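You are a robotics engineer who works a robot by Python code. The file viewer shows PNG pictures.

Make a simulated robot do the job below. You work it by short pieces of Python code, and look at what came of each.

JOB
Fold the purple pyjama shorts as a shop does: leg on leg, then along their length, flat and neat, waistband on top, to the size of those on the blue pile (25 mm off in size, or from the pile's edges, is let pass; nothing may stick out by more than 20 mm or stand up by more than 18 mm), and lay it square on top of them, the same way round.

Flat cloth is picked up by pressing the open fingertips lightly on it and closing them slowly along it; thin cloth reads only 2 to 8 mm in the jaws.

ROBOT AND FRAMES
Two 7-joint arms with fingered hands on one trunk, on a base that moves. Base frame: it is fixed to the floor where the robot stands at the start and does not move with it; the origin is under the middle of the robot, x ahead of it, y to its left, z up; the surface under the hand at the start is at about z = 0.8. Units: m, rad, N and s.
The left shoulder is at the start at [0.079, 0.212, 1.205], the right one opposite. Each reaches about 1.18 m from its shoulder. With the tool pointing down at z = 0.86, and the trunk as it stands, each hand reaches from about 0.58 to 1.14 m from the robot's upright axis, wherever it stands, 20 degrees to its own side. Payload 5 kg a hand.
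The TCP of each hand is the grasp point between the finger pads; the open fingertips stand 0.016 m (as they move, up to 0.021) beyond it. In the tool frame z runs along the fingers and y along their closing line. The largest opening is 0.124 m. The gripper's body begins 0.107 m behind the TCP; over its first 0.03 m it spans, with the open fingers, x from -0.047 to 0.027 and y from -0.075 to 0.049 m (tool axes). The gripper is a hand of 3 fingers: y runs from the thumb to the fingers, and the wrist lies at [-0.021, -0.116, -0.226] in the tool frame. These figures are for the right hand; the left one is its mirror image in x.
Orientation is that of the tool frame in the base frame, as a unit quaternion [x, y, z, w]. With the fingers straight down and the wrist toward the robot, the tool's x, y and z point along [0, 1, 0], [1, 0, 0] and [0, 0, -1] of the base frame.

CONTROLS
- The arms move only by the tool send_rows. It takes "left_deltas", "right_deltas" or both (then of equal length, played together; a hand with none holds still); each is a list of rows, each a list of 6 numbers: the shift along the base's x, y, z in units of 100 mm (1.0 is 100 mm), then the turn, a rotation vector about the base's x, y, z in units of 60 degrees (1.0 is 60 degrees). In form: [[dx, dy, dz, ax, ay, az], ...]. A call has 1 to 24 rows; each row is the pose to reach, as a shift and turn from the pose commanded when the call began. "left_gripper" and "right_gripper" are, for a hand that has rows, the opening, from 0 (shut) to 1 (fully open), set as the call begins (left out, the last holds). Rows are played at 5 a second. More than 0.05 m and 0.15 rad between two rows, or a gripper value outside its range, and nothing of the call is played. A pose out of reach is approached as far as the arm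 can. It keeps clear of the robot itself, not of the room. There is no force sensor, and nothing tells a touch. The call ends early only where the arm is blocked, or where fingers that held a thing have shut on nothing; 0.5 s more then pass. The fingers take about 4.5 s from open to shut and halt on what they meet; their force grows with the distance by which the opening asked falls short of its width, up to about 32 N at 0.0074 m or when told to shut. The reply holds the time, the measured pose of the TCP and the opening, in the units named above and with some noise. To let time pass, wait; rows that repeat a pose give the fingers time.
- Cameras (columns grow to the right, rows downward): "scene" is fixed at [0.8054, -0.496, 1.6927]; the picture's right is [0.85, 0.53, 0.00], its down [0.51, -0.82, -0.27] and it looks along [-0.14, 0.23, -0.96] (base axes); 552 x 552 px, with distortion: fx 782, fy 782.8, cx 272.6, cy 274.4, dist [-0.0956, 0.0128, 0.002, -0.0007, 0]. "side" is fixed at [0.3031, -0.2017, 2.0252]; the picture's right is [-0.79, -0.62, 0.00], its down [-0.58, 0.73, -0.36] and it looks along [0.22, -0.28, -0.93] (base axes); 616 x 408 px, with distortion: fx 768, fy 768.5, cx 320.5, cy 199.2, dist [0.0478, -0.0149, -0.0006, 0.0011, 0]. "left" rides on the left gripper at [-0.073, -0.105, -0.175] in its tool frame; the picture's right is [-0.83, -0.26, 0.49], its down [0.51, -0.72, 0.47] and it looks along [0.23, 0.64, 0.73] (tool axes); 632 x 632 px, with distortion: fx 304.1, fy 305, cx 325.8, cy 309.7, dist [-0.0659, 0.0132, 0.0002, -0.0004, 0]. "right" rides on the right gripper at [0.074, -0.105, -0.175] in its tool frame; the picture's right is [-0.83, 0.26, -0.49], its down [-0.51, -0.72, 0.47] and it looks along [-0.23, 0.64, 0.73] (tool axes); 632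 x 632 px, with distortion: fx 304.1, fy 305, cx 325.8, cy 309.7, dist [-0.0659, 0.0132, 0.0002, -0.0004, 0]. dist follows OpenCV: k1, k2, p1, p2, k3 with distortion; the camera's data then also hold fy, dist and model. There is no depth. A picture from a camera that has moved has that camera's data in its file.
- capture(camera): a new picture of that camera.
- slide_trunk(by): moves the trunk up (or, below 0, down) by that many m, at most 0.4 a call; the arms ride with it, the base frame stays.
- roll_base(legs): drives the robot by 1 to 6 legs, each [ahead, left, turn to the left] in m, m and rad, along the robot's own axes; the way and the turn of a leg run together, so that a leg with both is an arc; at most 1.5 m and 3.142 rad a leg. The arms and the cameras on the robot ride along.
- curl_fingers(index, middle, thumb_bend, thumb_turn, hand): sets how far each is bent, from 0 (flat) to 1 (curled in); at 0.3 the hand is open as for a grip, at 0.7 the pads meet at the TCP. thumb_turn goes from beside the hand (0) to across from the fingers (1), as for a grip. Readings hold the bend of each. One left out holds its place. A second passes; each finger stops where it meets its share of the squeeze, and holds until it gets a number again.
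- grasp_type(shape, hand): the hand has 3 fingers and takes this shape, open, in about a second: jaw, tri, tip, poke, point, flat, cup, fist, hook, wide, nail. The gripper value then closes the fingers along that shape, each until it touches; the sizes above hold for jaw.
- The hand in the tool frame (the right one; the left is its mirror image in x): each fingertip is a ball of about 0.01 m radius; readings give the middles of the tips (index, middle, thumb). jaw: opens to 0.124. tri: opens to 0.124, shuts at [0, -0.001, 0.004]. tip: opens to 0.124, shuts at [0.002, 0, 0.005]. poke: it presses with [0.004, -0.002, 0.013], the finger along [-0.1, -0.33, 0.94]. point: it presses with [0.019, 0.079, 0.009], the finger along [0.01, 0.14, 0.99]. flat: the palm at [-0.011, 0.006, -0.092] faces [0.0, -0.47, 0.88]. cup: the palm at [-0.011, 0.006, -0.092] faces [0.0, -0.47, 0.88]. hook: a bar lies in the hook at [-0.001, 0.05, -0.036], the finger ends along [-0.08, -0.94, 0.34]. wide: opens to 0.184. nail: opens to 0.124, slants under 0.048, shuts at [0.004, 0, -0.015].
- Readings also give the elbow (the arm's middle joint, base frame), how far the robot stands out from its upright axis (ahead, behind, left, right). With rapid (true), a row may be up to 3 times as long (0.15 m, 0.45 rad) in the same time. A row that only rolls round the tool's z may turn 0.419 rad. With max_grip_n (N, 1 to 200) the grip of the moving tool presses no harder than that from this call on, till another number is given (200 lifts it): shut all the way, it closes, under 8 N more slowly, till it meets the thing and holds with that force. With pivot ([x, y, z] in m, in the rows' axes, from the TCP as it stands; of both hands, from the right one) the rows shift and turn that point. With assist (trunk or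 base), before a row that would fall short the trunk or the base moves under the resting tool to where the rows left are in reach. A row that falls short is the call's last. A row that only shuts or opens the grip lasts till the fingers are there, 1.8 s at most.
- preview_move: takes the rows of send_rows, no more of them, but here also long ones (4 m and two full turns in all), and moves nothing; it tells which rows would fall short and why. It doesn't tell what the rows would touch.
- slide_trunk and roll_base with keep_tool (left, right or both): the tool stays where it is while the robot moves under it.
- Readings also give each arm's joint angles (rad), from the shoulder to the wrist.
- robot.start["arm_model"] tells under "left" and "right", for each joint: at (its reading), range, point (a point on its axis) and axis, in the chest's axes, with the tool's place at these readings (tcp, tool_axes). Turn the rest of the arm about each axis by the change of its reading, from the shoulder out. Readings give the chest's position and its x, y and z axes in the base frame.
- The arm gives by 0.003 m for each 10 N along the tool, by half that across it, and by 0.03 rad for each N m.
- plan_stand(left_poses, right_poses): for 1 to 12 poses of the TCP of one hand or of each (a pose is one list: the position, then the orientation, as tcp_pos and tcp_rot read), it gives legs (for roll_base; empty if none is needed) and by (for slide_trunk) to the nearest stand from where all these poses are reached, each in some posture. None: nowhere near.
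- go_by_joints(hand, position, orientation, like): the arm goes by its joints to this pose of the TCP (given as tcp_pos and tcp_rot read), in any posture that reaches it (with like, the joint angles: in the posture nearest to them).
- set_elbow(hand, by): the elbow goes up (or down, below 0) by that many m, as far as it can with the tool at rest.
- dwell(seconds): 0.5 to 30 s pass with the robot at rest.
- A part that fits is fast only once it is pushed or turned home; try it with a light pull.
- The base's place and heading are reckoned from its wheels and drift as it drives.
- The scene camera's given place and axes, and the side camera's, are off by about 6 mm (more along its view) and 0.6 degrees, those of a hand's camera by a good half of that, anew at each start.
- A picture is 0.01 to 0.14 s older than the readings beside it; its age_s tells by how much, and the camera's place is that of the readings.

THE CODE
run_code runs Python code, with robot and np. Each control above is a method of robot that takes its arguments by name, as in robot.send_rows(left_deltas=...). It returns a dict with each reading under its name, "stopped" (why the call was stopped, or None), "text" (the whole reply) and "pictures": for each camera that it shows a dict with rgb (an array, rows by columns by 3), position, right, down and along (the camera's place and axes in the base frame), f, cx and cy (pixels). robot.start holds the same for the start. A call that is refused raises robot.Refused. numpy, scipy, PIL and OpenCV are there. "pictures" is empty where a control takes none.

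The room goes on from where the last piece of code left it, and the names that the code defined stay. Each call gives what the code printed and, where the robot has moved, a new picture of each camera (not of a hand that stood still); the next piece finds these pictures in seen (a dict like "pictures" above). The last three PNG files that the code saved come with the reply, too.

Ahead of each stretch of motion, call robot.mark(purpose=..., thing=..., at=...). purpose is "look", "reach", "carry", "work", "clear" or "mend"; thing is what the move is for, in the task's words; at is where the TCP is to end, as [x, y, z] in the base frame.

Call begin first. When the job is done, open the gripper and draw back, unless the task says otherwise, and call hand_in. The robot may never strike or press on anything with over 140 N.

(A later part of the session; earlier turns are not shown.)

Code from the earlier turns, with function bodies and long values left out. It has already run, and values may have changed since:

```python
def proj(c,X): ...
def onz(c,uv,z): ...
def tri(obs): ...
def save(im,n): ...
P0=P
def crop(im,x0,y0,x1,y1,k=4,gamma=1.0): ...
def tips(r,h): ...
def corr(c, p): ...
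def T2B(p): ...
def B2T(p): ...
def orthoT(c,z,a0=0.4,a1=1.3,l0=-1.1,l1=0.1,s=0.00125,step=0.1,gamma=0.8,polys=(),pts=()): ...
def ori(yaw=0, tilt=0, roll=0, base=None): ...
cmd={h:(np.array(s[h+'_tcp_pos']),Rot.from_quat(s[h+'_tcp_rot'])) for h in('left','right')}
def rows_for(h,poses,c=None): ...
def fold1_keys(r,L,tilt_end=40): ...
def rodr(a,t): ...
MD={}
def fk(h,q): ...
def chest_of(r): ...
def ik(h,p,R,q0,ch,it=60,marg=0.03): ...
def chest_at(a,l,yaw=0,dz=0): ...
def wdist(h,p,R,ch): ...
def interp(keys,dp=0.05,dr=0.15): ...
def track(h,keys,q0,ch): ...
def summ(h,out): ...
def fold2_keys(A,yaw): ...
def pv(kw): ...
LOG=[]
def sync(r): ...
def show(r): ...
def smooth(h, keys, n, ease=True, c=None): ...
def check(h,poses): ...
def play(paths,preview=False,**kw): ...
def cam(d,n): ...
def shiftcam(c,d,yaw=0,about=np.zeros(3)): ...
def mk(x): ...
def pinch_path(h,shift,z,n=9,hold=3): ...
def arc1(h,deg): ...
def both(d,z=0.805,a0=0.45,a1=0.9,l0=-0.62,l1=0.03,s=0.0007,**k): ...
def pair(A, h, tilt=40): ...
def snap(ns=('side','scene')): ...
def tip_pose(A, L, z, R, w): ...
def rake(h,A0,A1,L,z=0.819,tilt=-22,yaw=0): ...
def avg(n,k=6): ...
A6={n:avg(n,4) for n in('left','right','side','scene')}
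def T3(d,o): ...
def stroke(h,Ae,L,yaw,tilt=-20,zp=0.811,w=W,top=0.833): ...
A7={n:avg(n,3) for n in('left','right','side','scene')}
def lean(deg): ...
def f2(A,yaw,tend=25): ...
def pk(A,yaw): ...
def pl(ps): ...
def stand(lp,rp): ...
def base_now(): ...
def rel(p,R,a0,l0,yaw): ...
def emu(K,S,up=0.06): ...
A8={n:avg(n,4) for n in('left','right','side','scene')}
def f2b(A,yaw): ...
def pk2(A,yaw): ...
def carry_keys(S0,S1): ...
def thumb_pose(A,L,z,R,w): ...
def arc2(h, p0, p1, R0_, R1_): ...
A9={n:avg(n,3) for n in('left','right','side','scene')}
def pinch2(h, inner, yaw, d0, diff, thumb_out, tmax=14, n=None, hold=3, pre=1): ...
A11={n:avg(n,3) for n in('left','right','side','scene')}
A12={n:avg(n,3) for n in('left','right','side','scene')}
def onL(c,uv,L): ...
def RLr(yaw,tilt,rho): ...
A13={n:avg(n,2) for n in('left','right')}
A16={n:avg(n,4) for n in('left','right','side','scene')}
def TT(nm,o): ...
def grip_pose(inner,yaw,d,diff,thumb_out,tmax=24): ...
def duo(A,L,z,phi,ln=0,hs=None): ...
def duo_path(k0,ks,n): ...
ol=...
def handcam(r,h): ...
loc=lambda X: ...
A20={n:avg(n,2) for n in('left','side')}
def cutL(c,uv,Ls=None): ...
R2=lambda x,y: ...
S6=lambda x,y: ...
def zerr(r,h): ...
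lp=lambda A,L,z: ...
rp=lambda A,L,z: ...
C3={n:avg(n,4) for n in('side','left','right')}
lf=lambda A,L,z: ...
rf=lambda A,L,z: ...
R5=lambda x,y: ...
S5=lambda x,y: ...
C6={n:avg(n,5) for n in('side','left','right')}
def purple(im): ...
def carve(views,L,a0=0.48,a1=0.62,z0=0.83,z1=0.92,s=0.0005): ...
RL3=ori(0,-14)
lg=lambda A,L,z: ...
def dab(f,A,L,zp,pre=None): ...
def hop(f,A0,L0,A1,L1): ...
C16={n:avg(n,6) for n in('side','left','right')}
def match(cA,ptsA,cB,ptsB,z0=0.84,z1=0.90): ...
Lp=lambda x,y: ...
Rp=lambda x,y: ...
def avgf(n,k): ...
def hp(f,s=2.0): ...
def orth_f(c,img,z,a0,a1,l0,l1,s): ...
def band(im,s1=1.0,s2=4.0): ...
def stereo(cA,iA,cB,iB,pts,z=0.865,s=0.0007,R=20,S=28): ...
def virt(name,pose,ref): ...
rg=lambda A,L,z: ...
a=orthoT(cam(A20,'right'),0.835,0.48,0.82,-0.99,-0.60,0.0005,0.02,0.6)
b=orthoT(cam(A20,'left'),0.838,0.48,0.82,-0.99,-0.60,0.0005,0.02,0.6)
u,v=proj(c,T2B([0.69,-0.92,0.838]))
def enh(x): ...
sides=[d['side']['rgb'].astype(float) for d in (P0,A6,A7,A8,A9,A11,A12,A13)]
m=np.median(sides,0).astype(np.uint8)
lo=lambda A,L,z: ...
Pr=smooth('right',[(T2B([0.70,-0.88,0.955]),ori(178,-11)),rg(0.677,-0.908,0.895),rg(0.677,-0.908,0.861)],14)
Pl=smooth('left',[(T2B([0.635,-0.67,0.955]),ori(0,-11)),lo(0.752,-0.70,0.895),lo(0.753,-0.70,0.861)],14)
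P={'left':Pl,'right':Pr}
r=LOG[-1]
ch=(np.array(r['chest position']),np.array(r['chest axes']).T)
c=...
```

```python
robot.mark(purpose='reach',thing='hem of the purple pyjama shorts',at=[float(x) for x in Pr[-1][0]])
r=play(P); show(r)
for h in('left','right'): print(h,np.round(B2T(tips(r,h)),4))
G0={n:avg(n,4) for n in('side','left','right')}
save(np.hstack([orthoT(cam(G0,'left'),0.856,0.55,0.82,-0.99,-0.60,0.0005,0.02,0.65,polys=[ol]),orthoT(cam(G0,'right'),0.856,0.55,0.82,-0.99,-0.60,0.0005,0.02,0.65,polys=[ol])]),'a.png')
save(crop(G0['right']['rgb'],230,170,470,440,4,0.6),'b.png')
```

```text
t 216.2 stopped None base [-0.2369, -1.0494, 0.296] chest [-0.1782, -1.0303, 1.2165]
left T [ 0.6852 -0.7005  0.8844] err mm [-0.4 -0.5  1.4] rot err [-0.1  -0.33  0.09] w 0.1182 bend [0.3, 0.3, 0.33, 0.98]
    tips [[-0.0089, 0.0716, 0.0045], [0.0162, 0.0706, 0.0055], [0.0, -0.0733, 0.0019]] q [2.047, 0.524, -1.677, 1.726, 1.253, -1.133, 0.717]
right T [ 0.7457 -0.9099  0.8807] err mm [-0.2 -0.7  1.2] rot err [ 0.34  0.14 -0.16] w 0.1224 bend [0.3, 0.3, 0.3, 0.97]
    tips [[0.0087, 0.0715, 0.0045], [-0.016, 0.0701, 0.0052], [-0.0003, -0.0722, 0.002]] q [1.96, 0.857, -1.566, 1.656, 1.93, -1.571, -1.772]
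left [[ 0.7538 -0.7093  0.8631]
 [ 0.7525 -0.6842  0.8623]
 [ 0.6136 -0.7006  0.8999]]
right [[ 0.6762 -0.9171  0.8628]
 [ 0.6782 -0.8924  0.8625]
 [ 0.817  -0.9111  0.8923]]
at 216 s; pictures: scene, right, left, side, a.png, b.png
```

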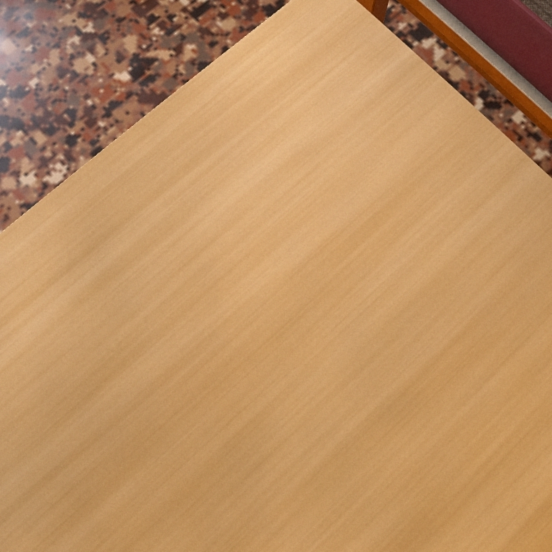

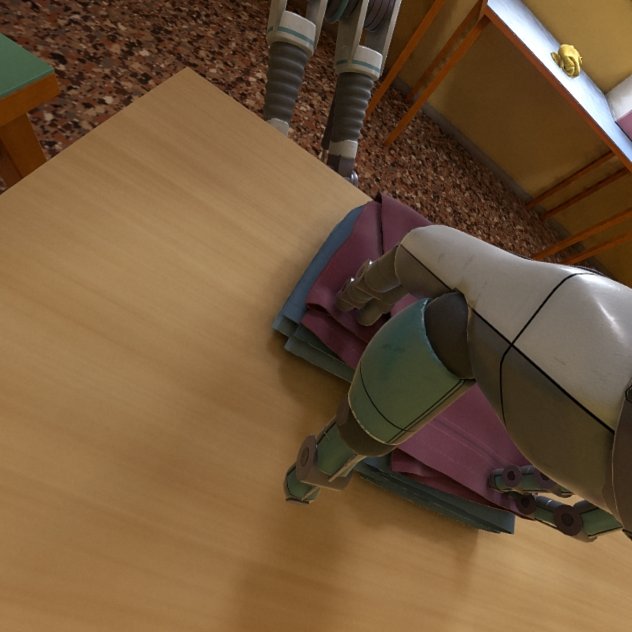

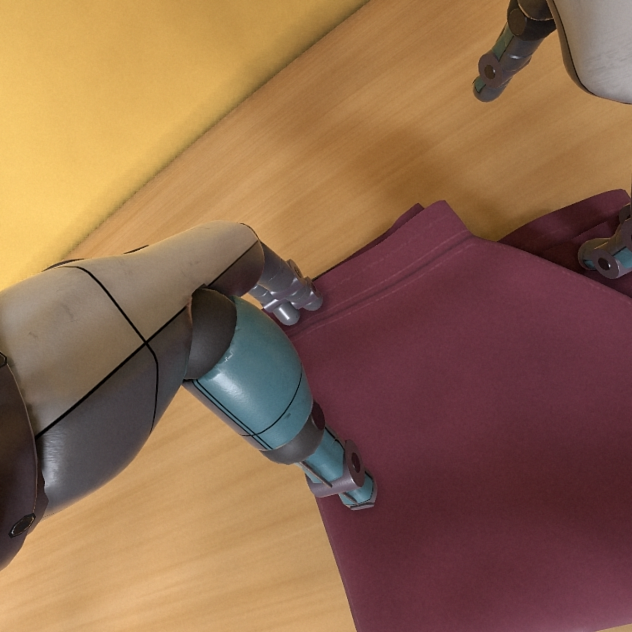

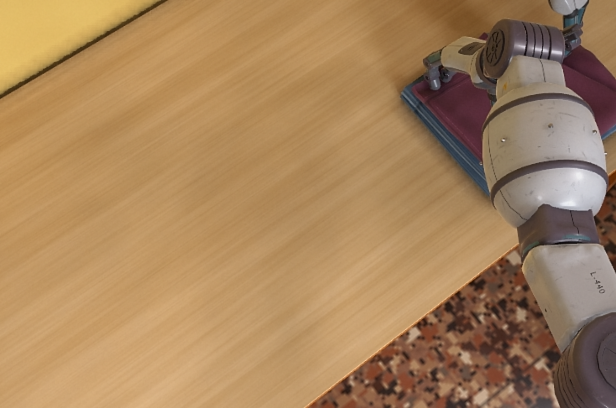

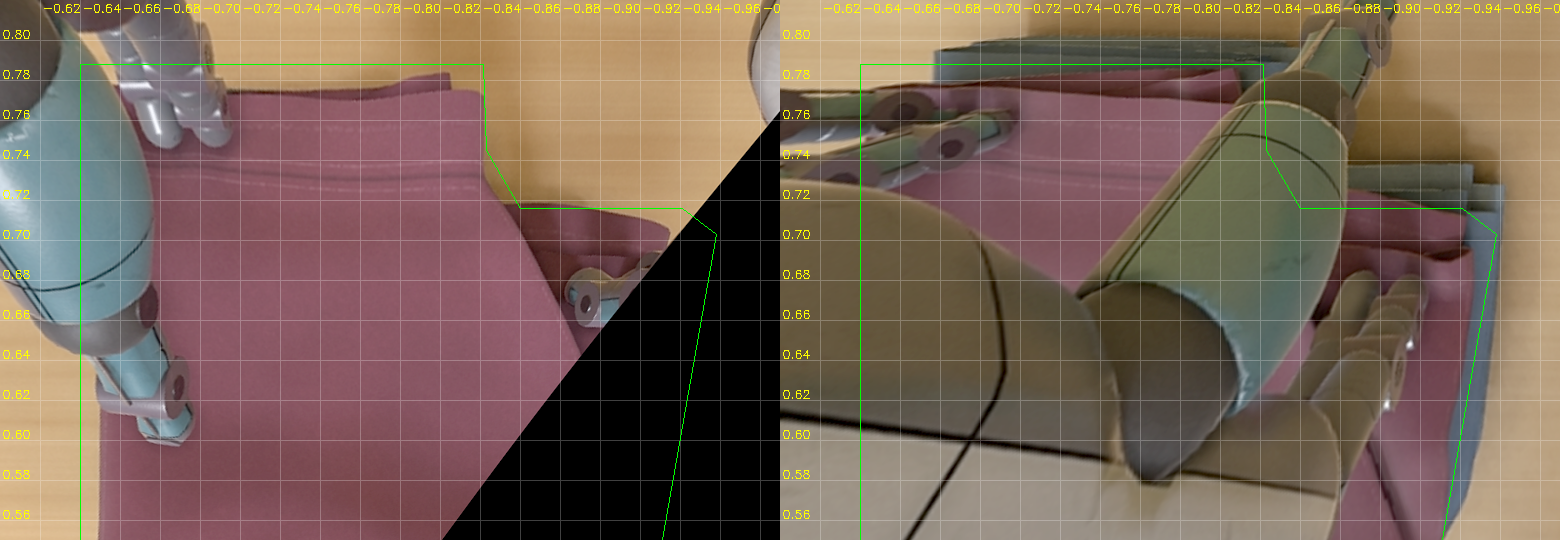

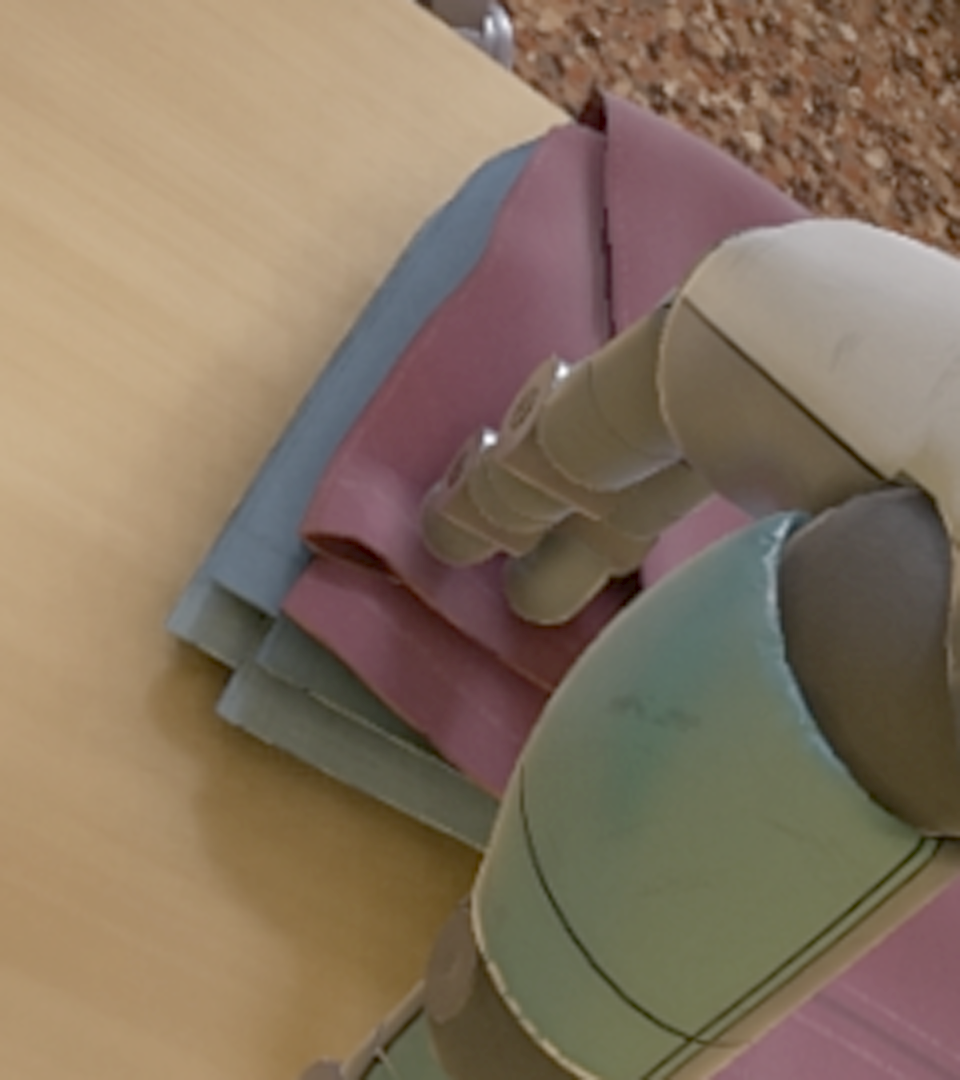

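```python
us=(0.0,0.1,0.27,0.47,0.67,0.84,0.95,1.0)
Pr=[rg(0.677+0.008*u,-0.908-0.018*u,0.8597-0.0012*u) for u in us]
Pl=[lo(0.753+0.007*u,-0.70+0.005*u,0.8595-0.0005*u) for u in us]
robot.mark(purpose='work',thing='hem of the purple pyjama shorts',at=[float(x) for x in Pr[-1][0]])
r=play({'left':Pl,'right':Pr}); show(r)
for h in('left','right'): print(h,np.round(B2T(tips(r,h)),4))
G1={n:avg(n,4) for n in('side','left','right')}
save(np.vstack([np.hstack([orthoT(cam(G,'left'),0.856,0.55,0.82,-0.99,-0.60,0.0005,0.02,0.65,polys=[ol]),orthoT(cam(G,'right'),0.856,0.55,0.82,-0.99,-0.60,0.0005,0.02,0.65,polys=[ol])]) for G in(G0,G1)]),'a.png')
save(crop(G1['right']['rgb'],230,170,470,440,4,0.6),'b.png')
```

```text
t 218.3 stopped None base [-0.2369, -1.0494, 0.296] chest [-0.1784, -1.0301, 1.2164]
left T [ 0.6923 -0.696   0.8827] err mm [-0.3 -1.   1.7] rot err [-0.09 -0.48 -0.  ] w 0.1178 bend [0.31, 0.3, 0.33, 0.97]
    tips [[-0.0083, 0.0707, 0.0039], [0.0153, 0.0723, 0.0048], [0.0, -0.0733, 0.0019]] q [2.04, 0.518, -1.674, 1.703, 1.255, -1.126, 0.7]
right T [ 0.7532 -0.9265  0.8795] err mm [-0.8  0.7  2.5] rot err [ 0.5   0.48 -0.56] w 0.1224 bend [0.3, 0.3, 0.3, 0.97]
    tips [[0.0087, 0.0715, 0.0045], [-0.0155, 0.0721, 0.0054], [-0.0003, -0.0722, 0.002]] q [1.951, 0.888, -1.555, 1.658, 1.93, -1.58, -1.796]
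left [[ 0.7601 -0.7043  0.8624]
 [ 0.7615 -0.6807  0.8611]
 [ 0.6206 -0.696   0.898 ]]
right [[ 0.6835 -0.9332  0.862 ]
 [ 0.6837 -0.9089  0.8612]
 [ 0.8245 -0.9282  0.8907]]
at 219 s; pictures: scene, right, left, side, a.png, b.png
```

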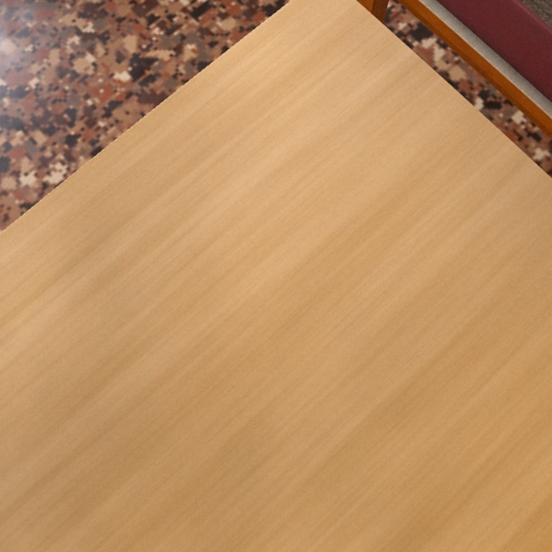

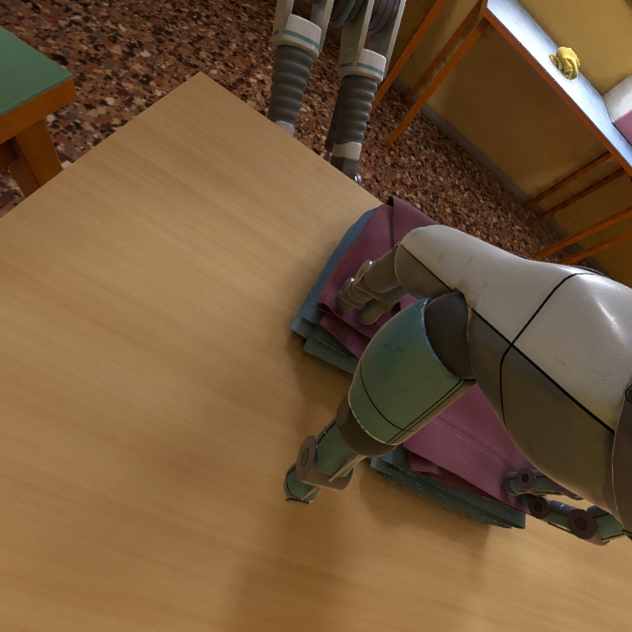

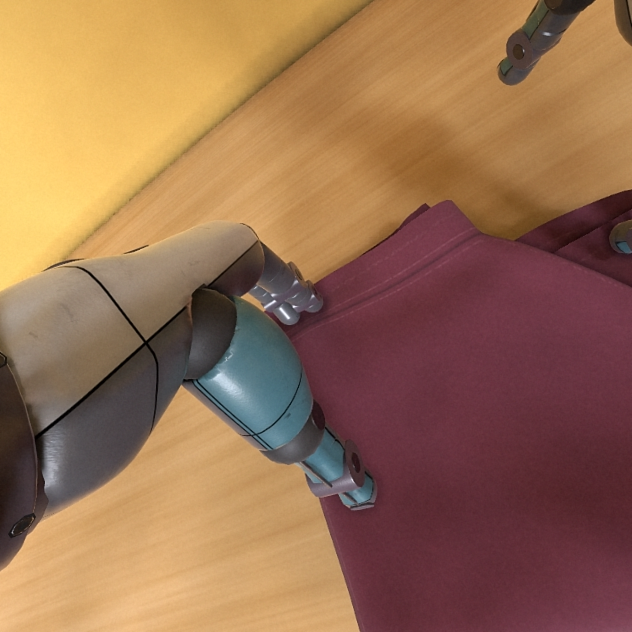

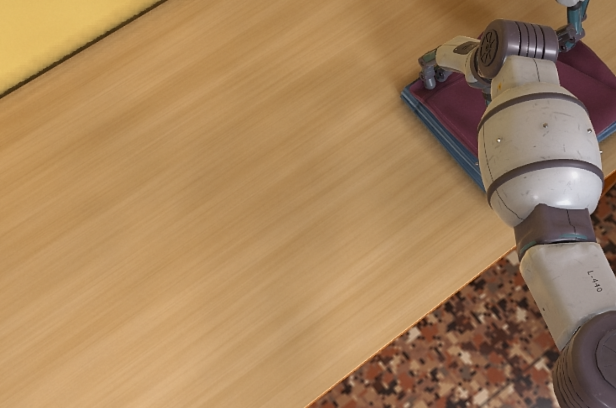

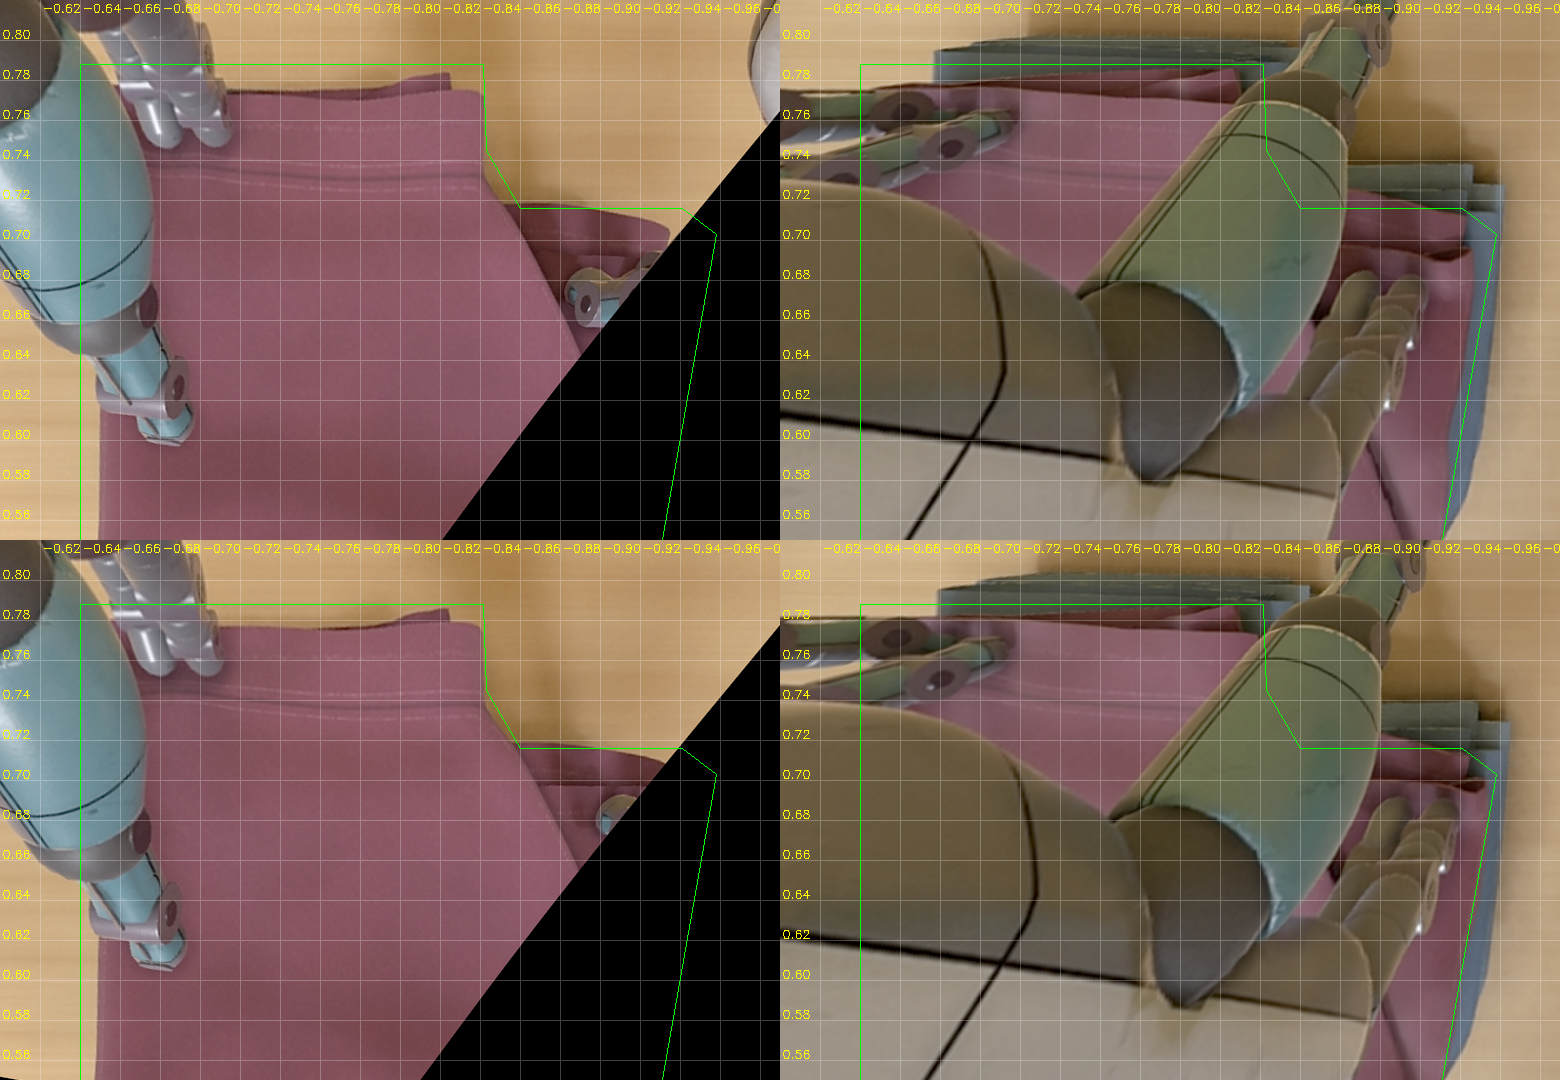

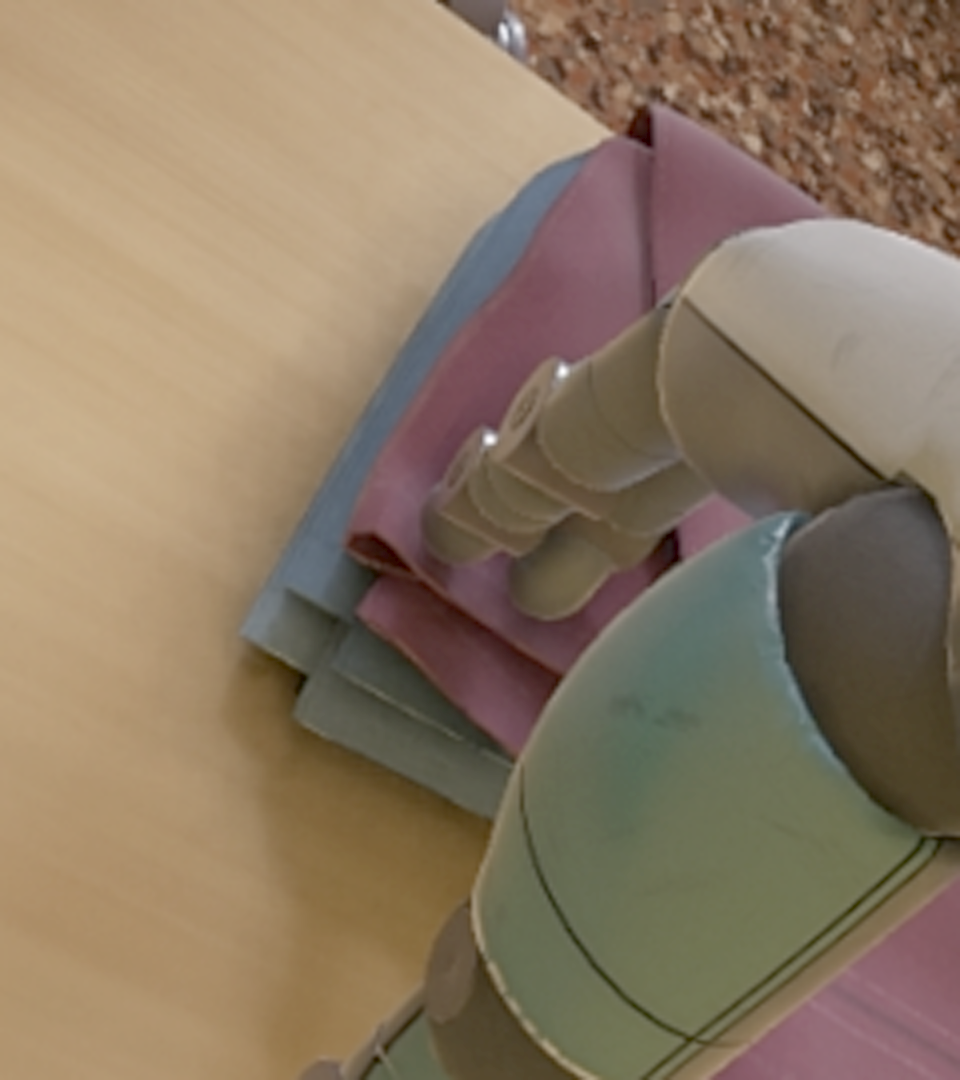

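```python
us=(0.08,0.27,0.5,0.73,0.92,1.0)
Pr=[rg(0.685+0.003*u,-0.926-0.012*u,0.858-0.001*u) for u in us]
Pl=[lo(0.760+0.004*u,-0.695+0.004*u,0.8586-0.0005*u) for u in us]
robot.mark(purpose='work',thing='hem of the purple pyjama shorts',at=[float(x) for x in Pr[-1][0]])
r=play({'left':Pl,'right':Pr}); show(r)
for h in('left','right'): print(h,np.round(B2T(tips(r,h)),4))
G2={n:avg(n,4) for n in('side','left','right')}
save(np.vstack([np.hstack([orthoT(cam(G,'left'),0.856,0.55,0.82,-0.99,-0.60,0.0005,0.02,0.65,polys=[ol]),orthoT(cam(G,'right'),0.856,0.55,0.82,-0.99,-0.60,0.0005,0.02,0.65,polys=[ol])]) for G in(G1,G2)]),'a.png')
save(crop(G2['right']['rgb'],230,170,470,440,4,0.6),'b.png')
```

```text
t 220.0 stopped None base [-0.2369, -1.0494, 0.296] chest [-0.1784, -1.0302, 1.2165]
left T [ 0.6956 -0.6923  0.8818] err mm [-1.  -1.3  1.7] rot err [-0.19 -0.42 -0.06] w 0.1174 bend [0.3, 0.3, 0.33, 0.97]
    tips [[-0.0074, 0.0715, 0.004], [0.0153, 0.0723, 0.0048], [0.0, -0.0733, 0.0019]] q [2.039, 0.515, -1.67, 1.688, 1.26, -1.124, 0.684]
right T [ 0.7563 -0.9383  0.879 ] err mm [-0.6  0.9  3.5] rot err [ 0.47  0.64 -0.4 ] w 0.1224 bend [0.3, 0.3, 0.3, 0.97]
    tips [[0.0087, 0.0715, 0.0045], [-0.0162, 0.0719, 0.0054], [-0.0003, -0.0732, 0.002]] q [1.96, 0.908, -1.573, 1.663, 1.937, -1.578, -1.813]
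left [[ 0.7642 -0.6998  0.8612]
 [ 0.7648 -0.6771  0.8601]
 [ 0.6239 -0.6922  0.8972]]
right [[ 0.6866 -0.9451  0.8617]
 [ 0.687  -0.9202  0.8609]
 [ 0.8286 -0.9398  0.8902]]
at 220 s; pictures: scene, right, left, side, a.png, b.png
```

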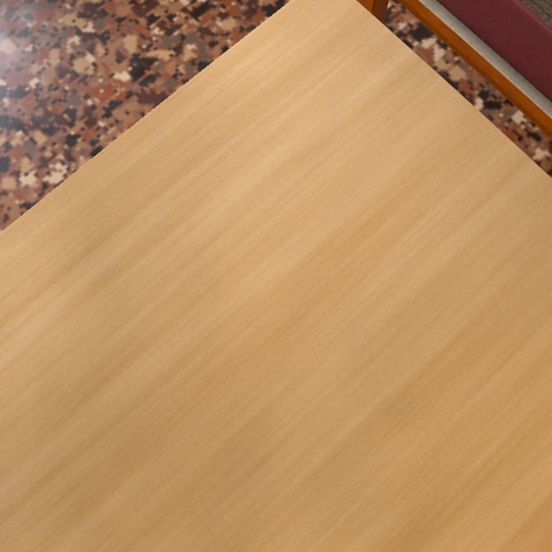

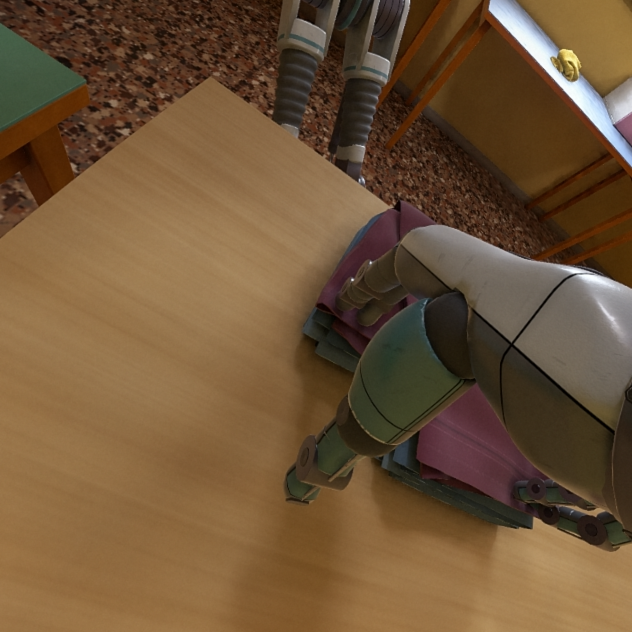

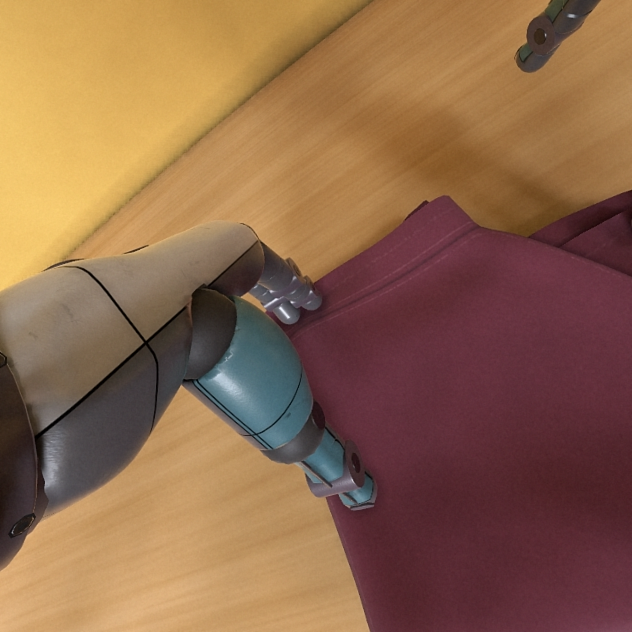

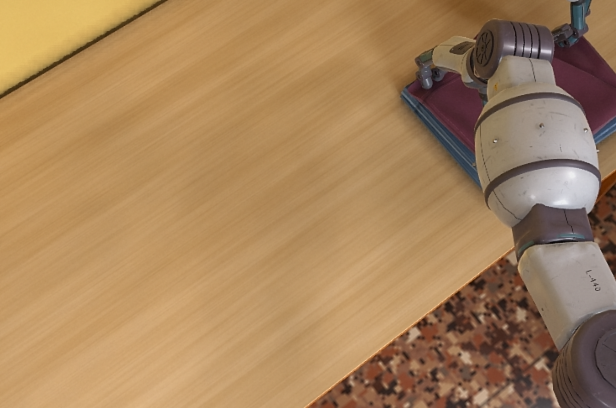

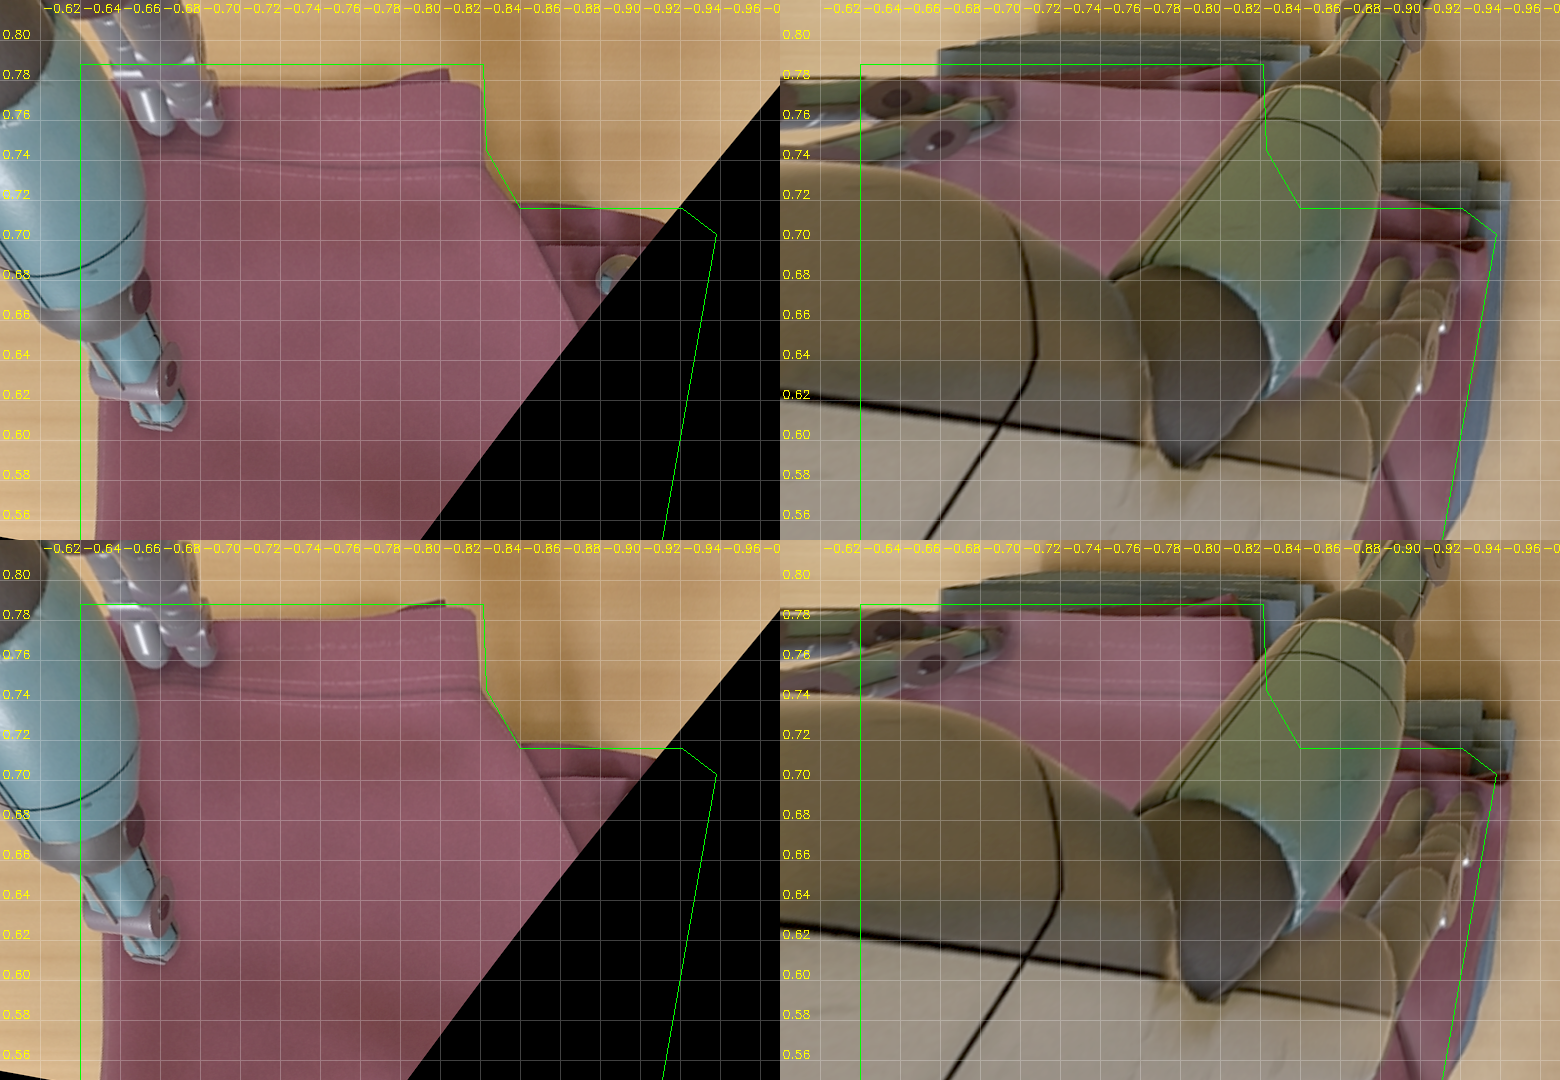

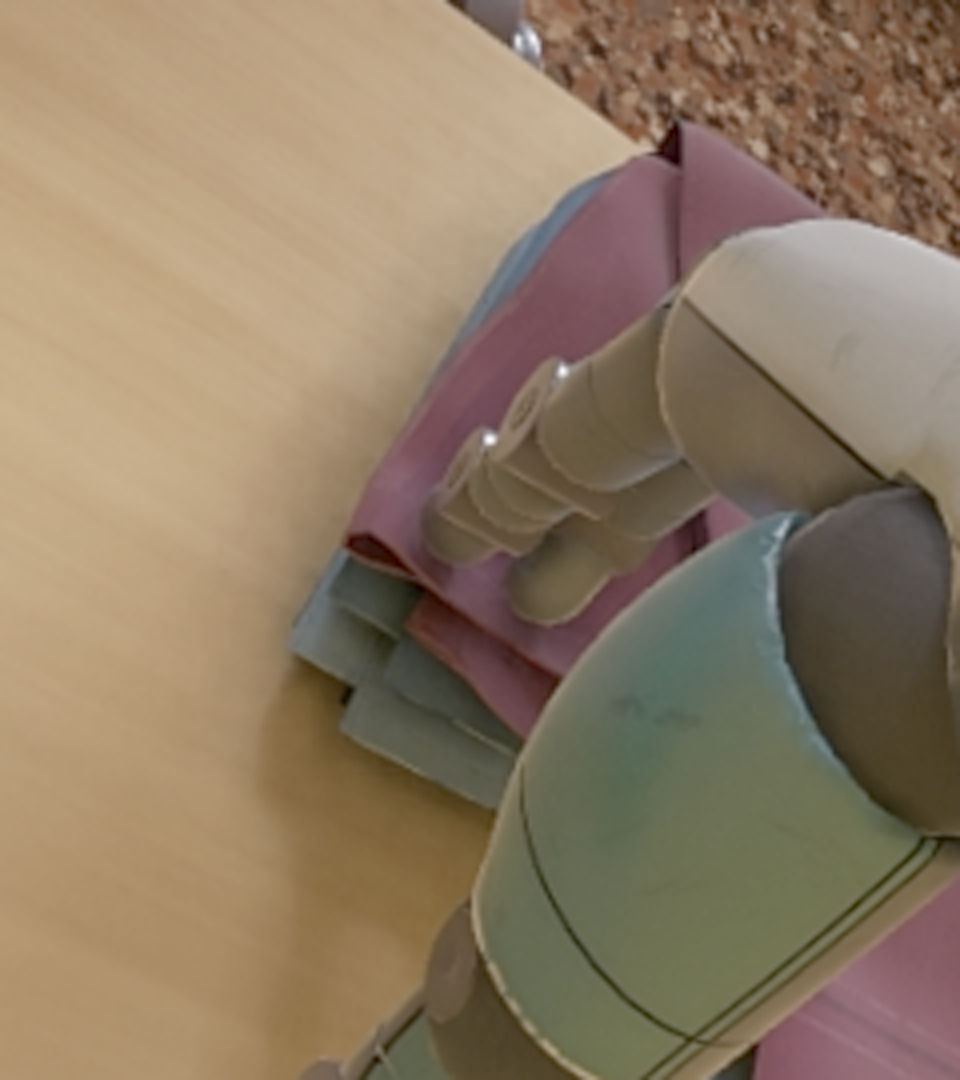

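```python
r0=[rg(0.688,-0.935,0.858),rg(0.688,-0.934,0.864)]; l0=[lo(0.764,-0.691,0.859),lo(0.764,-0.691,0.865)]
c2=dict(cmd); c2['right']=r0[-1]; c2['left']=l0[-1]
Pr=r0+smooth('right',[rg(0.688,-0.933,0.895),(T2B([0.68,-0.87,0.975]),ori(177,-11)),(T2B([0.595,-0.815,1.01]),ori(175,-11))],13,c=c2)
Pl=l0+smooth('left',[lo(0.764,-0.69,0.895),(T2B([0.61,-0.65,0.975]),ori(0,-9)),(T2B([0.51,-0.615,1.01]),ori(-6,-3))],13,c=c2)
P={'left':Pl,'right':Pr}
play(P,True)
for (p,R),(p2,R2_) in list(zip(Pl,Pr))[::2]:
    c=p+R.apply([-0.073,-0.105,-0.175]); print(np.round(R2_.inv().apply(c-p2),3))
robot.mark(purpose='clear',thing='purple pyjama shorts',at=[float(x) for x in Pr[-1][0]])
r=play(P); show(r)
H={n:avgf(n,20) for n in('left','right')}; H['side']=avg('side',8)
hl=cam(H,'left'); hr=cam(H,'right')
save(np.hstack([orthoT(hl,0.858,0.47,0.83,-0.99,-0.60,0.0005,0.02,0.65,polys=[ol]),orthoT(hr,0.858,0.47,0.83,-0.99,-0.60,0.0005,0.02,0.65,polys=[ol])]),'a.png')
save(crop(H['right']['rgb'],20,220,420,632,3,0.6),'b.png')
save(orthoT(cam(H,'side'),0.857,0.47,0.83,-0.99,-0.60,0.0005,0.02,0.65,polys=[ol]),'c.png')
```

```text
{'left': array([0.029, 0.031]), 'right': array([0.029, 0.008])} every row is in reach
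[-0.17   0.082 -0.219]
[-0.169  0.082 -0.219]
[-0.168  0.087 -0.219]
[-0.157  0.103 -0.219]
[-0.142  0.118 -0.218]
[-0.133  0.137 -0.217]
[-0.125  0.154 -0.216]
[-0.121  0.161 -0.215]
t 225.8 stopped None base [-0.2369, -1.0494, 0.296] chest [-0.1779, -1.0302, 1.2159]
left T [ 0.5097 -0.6154  1.01  ] err mm [-0.3 -0.4  0. ] rot err [0.08 0.14 0.01] w 0.117 bend [0.3, 0.3, 0.33, 0.97]
    tips [[-0.0083, 0.0712, 0.0032], [0.0166, 0.0713, 0.0049], [0.0, -0.0733, 0.0019]] q [2.169, 1.042, -1.581, 2.182, 1.346, -1.075, 0.541]
right T [ 0.5953 -0.8163  1.0099] err mm [ 0.3 -1.3 -0.1] rot err [-0.25  0.01 -0.01] w 0.1224 bend [0.3, 0.3, 0.3, 0.97]
    tips [[0.0087, 0.0715, 0.0045], [-0.0164, 0.0718, 0.0051], [-0.0003, -0.0732, 0.002]] q [2.121, 0.703, -1.511, 1.876, 2.058, -1.525, -1.306]
at 227 s; pictures: scene, right, left, side, a.png, b.png, c.png
```

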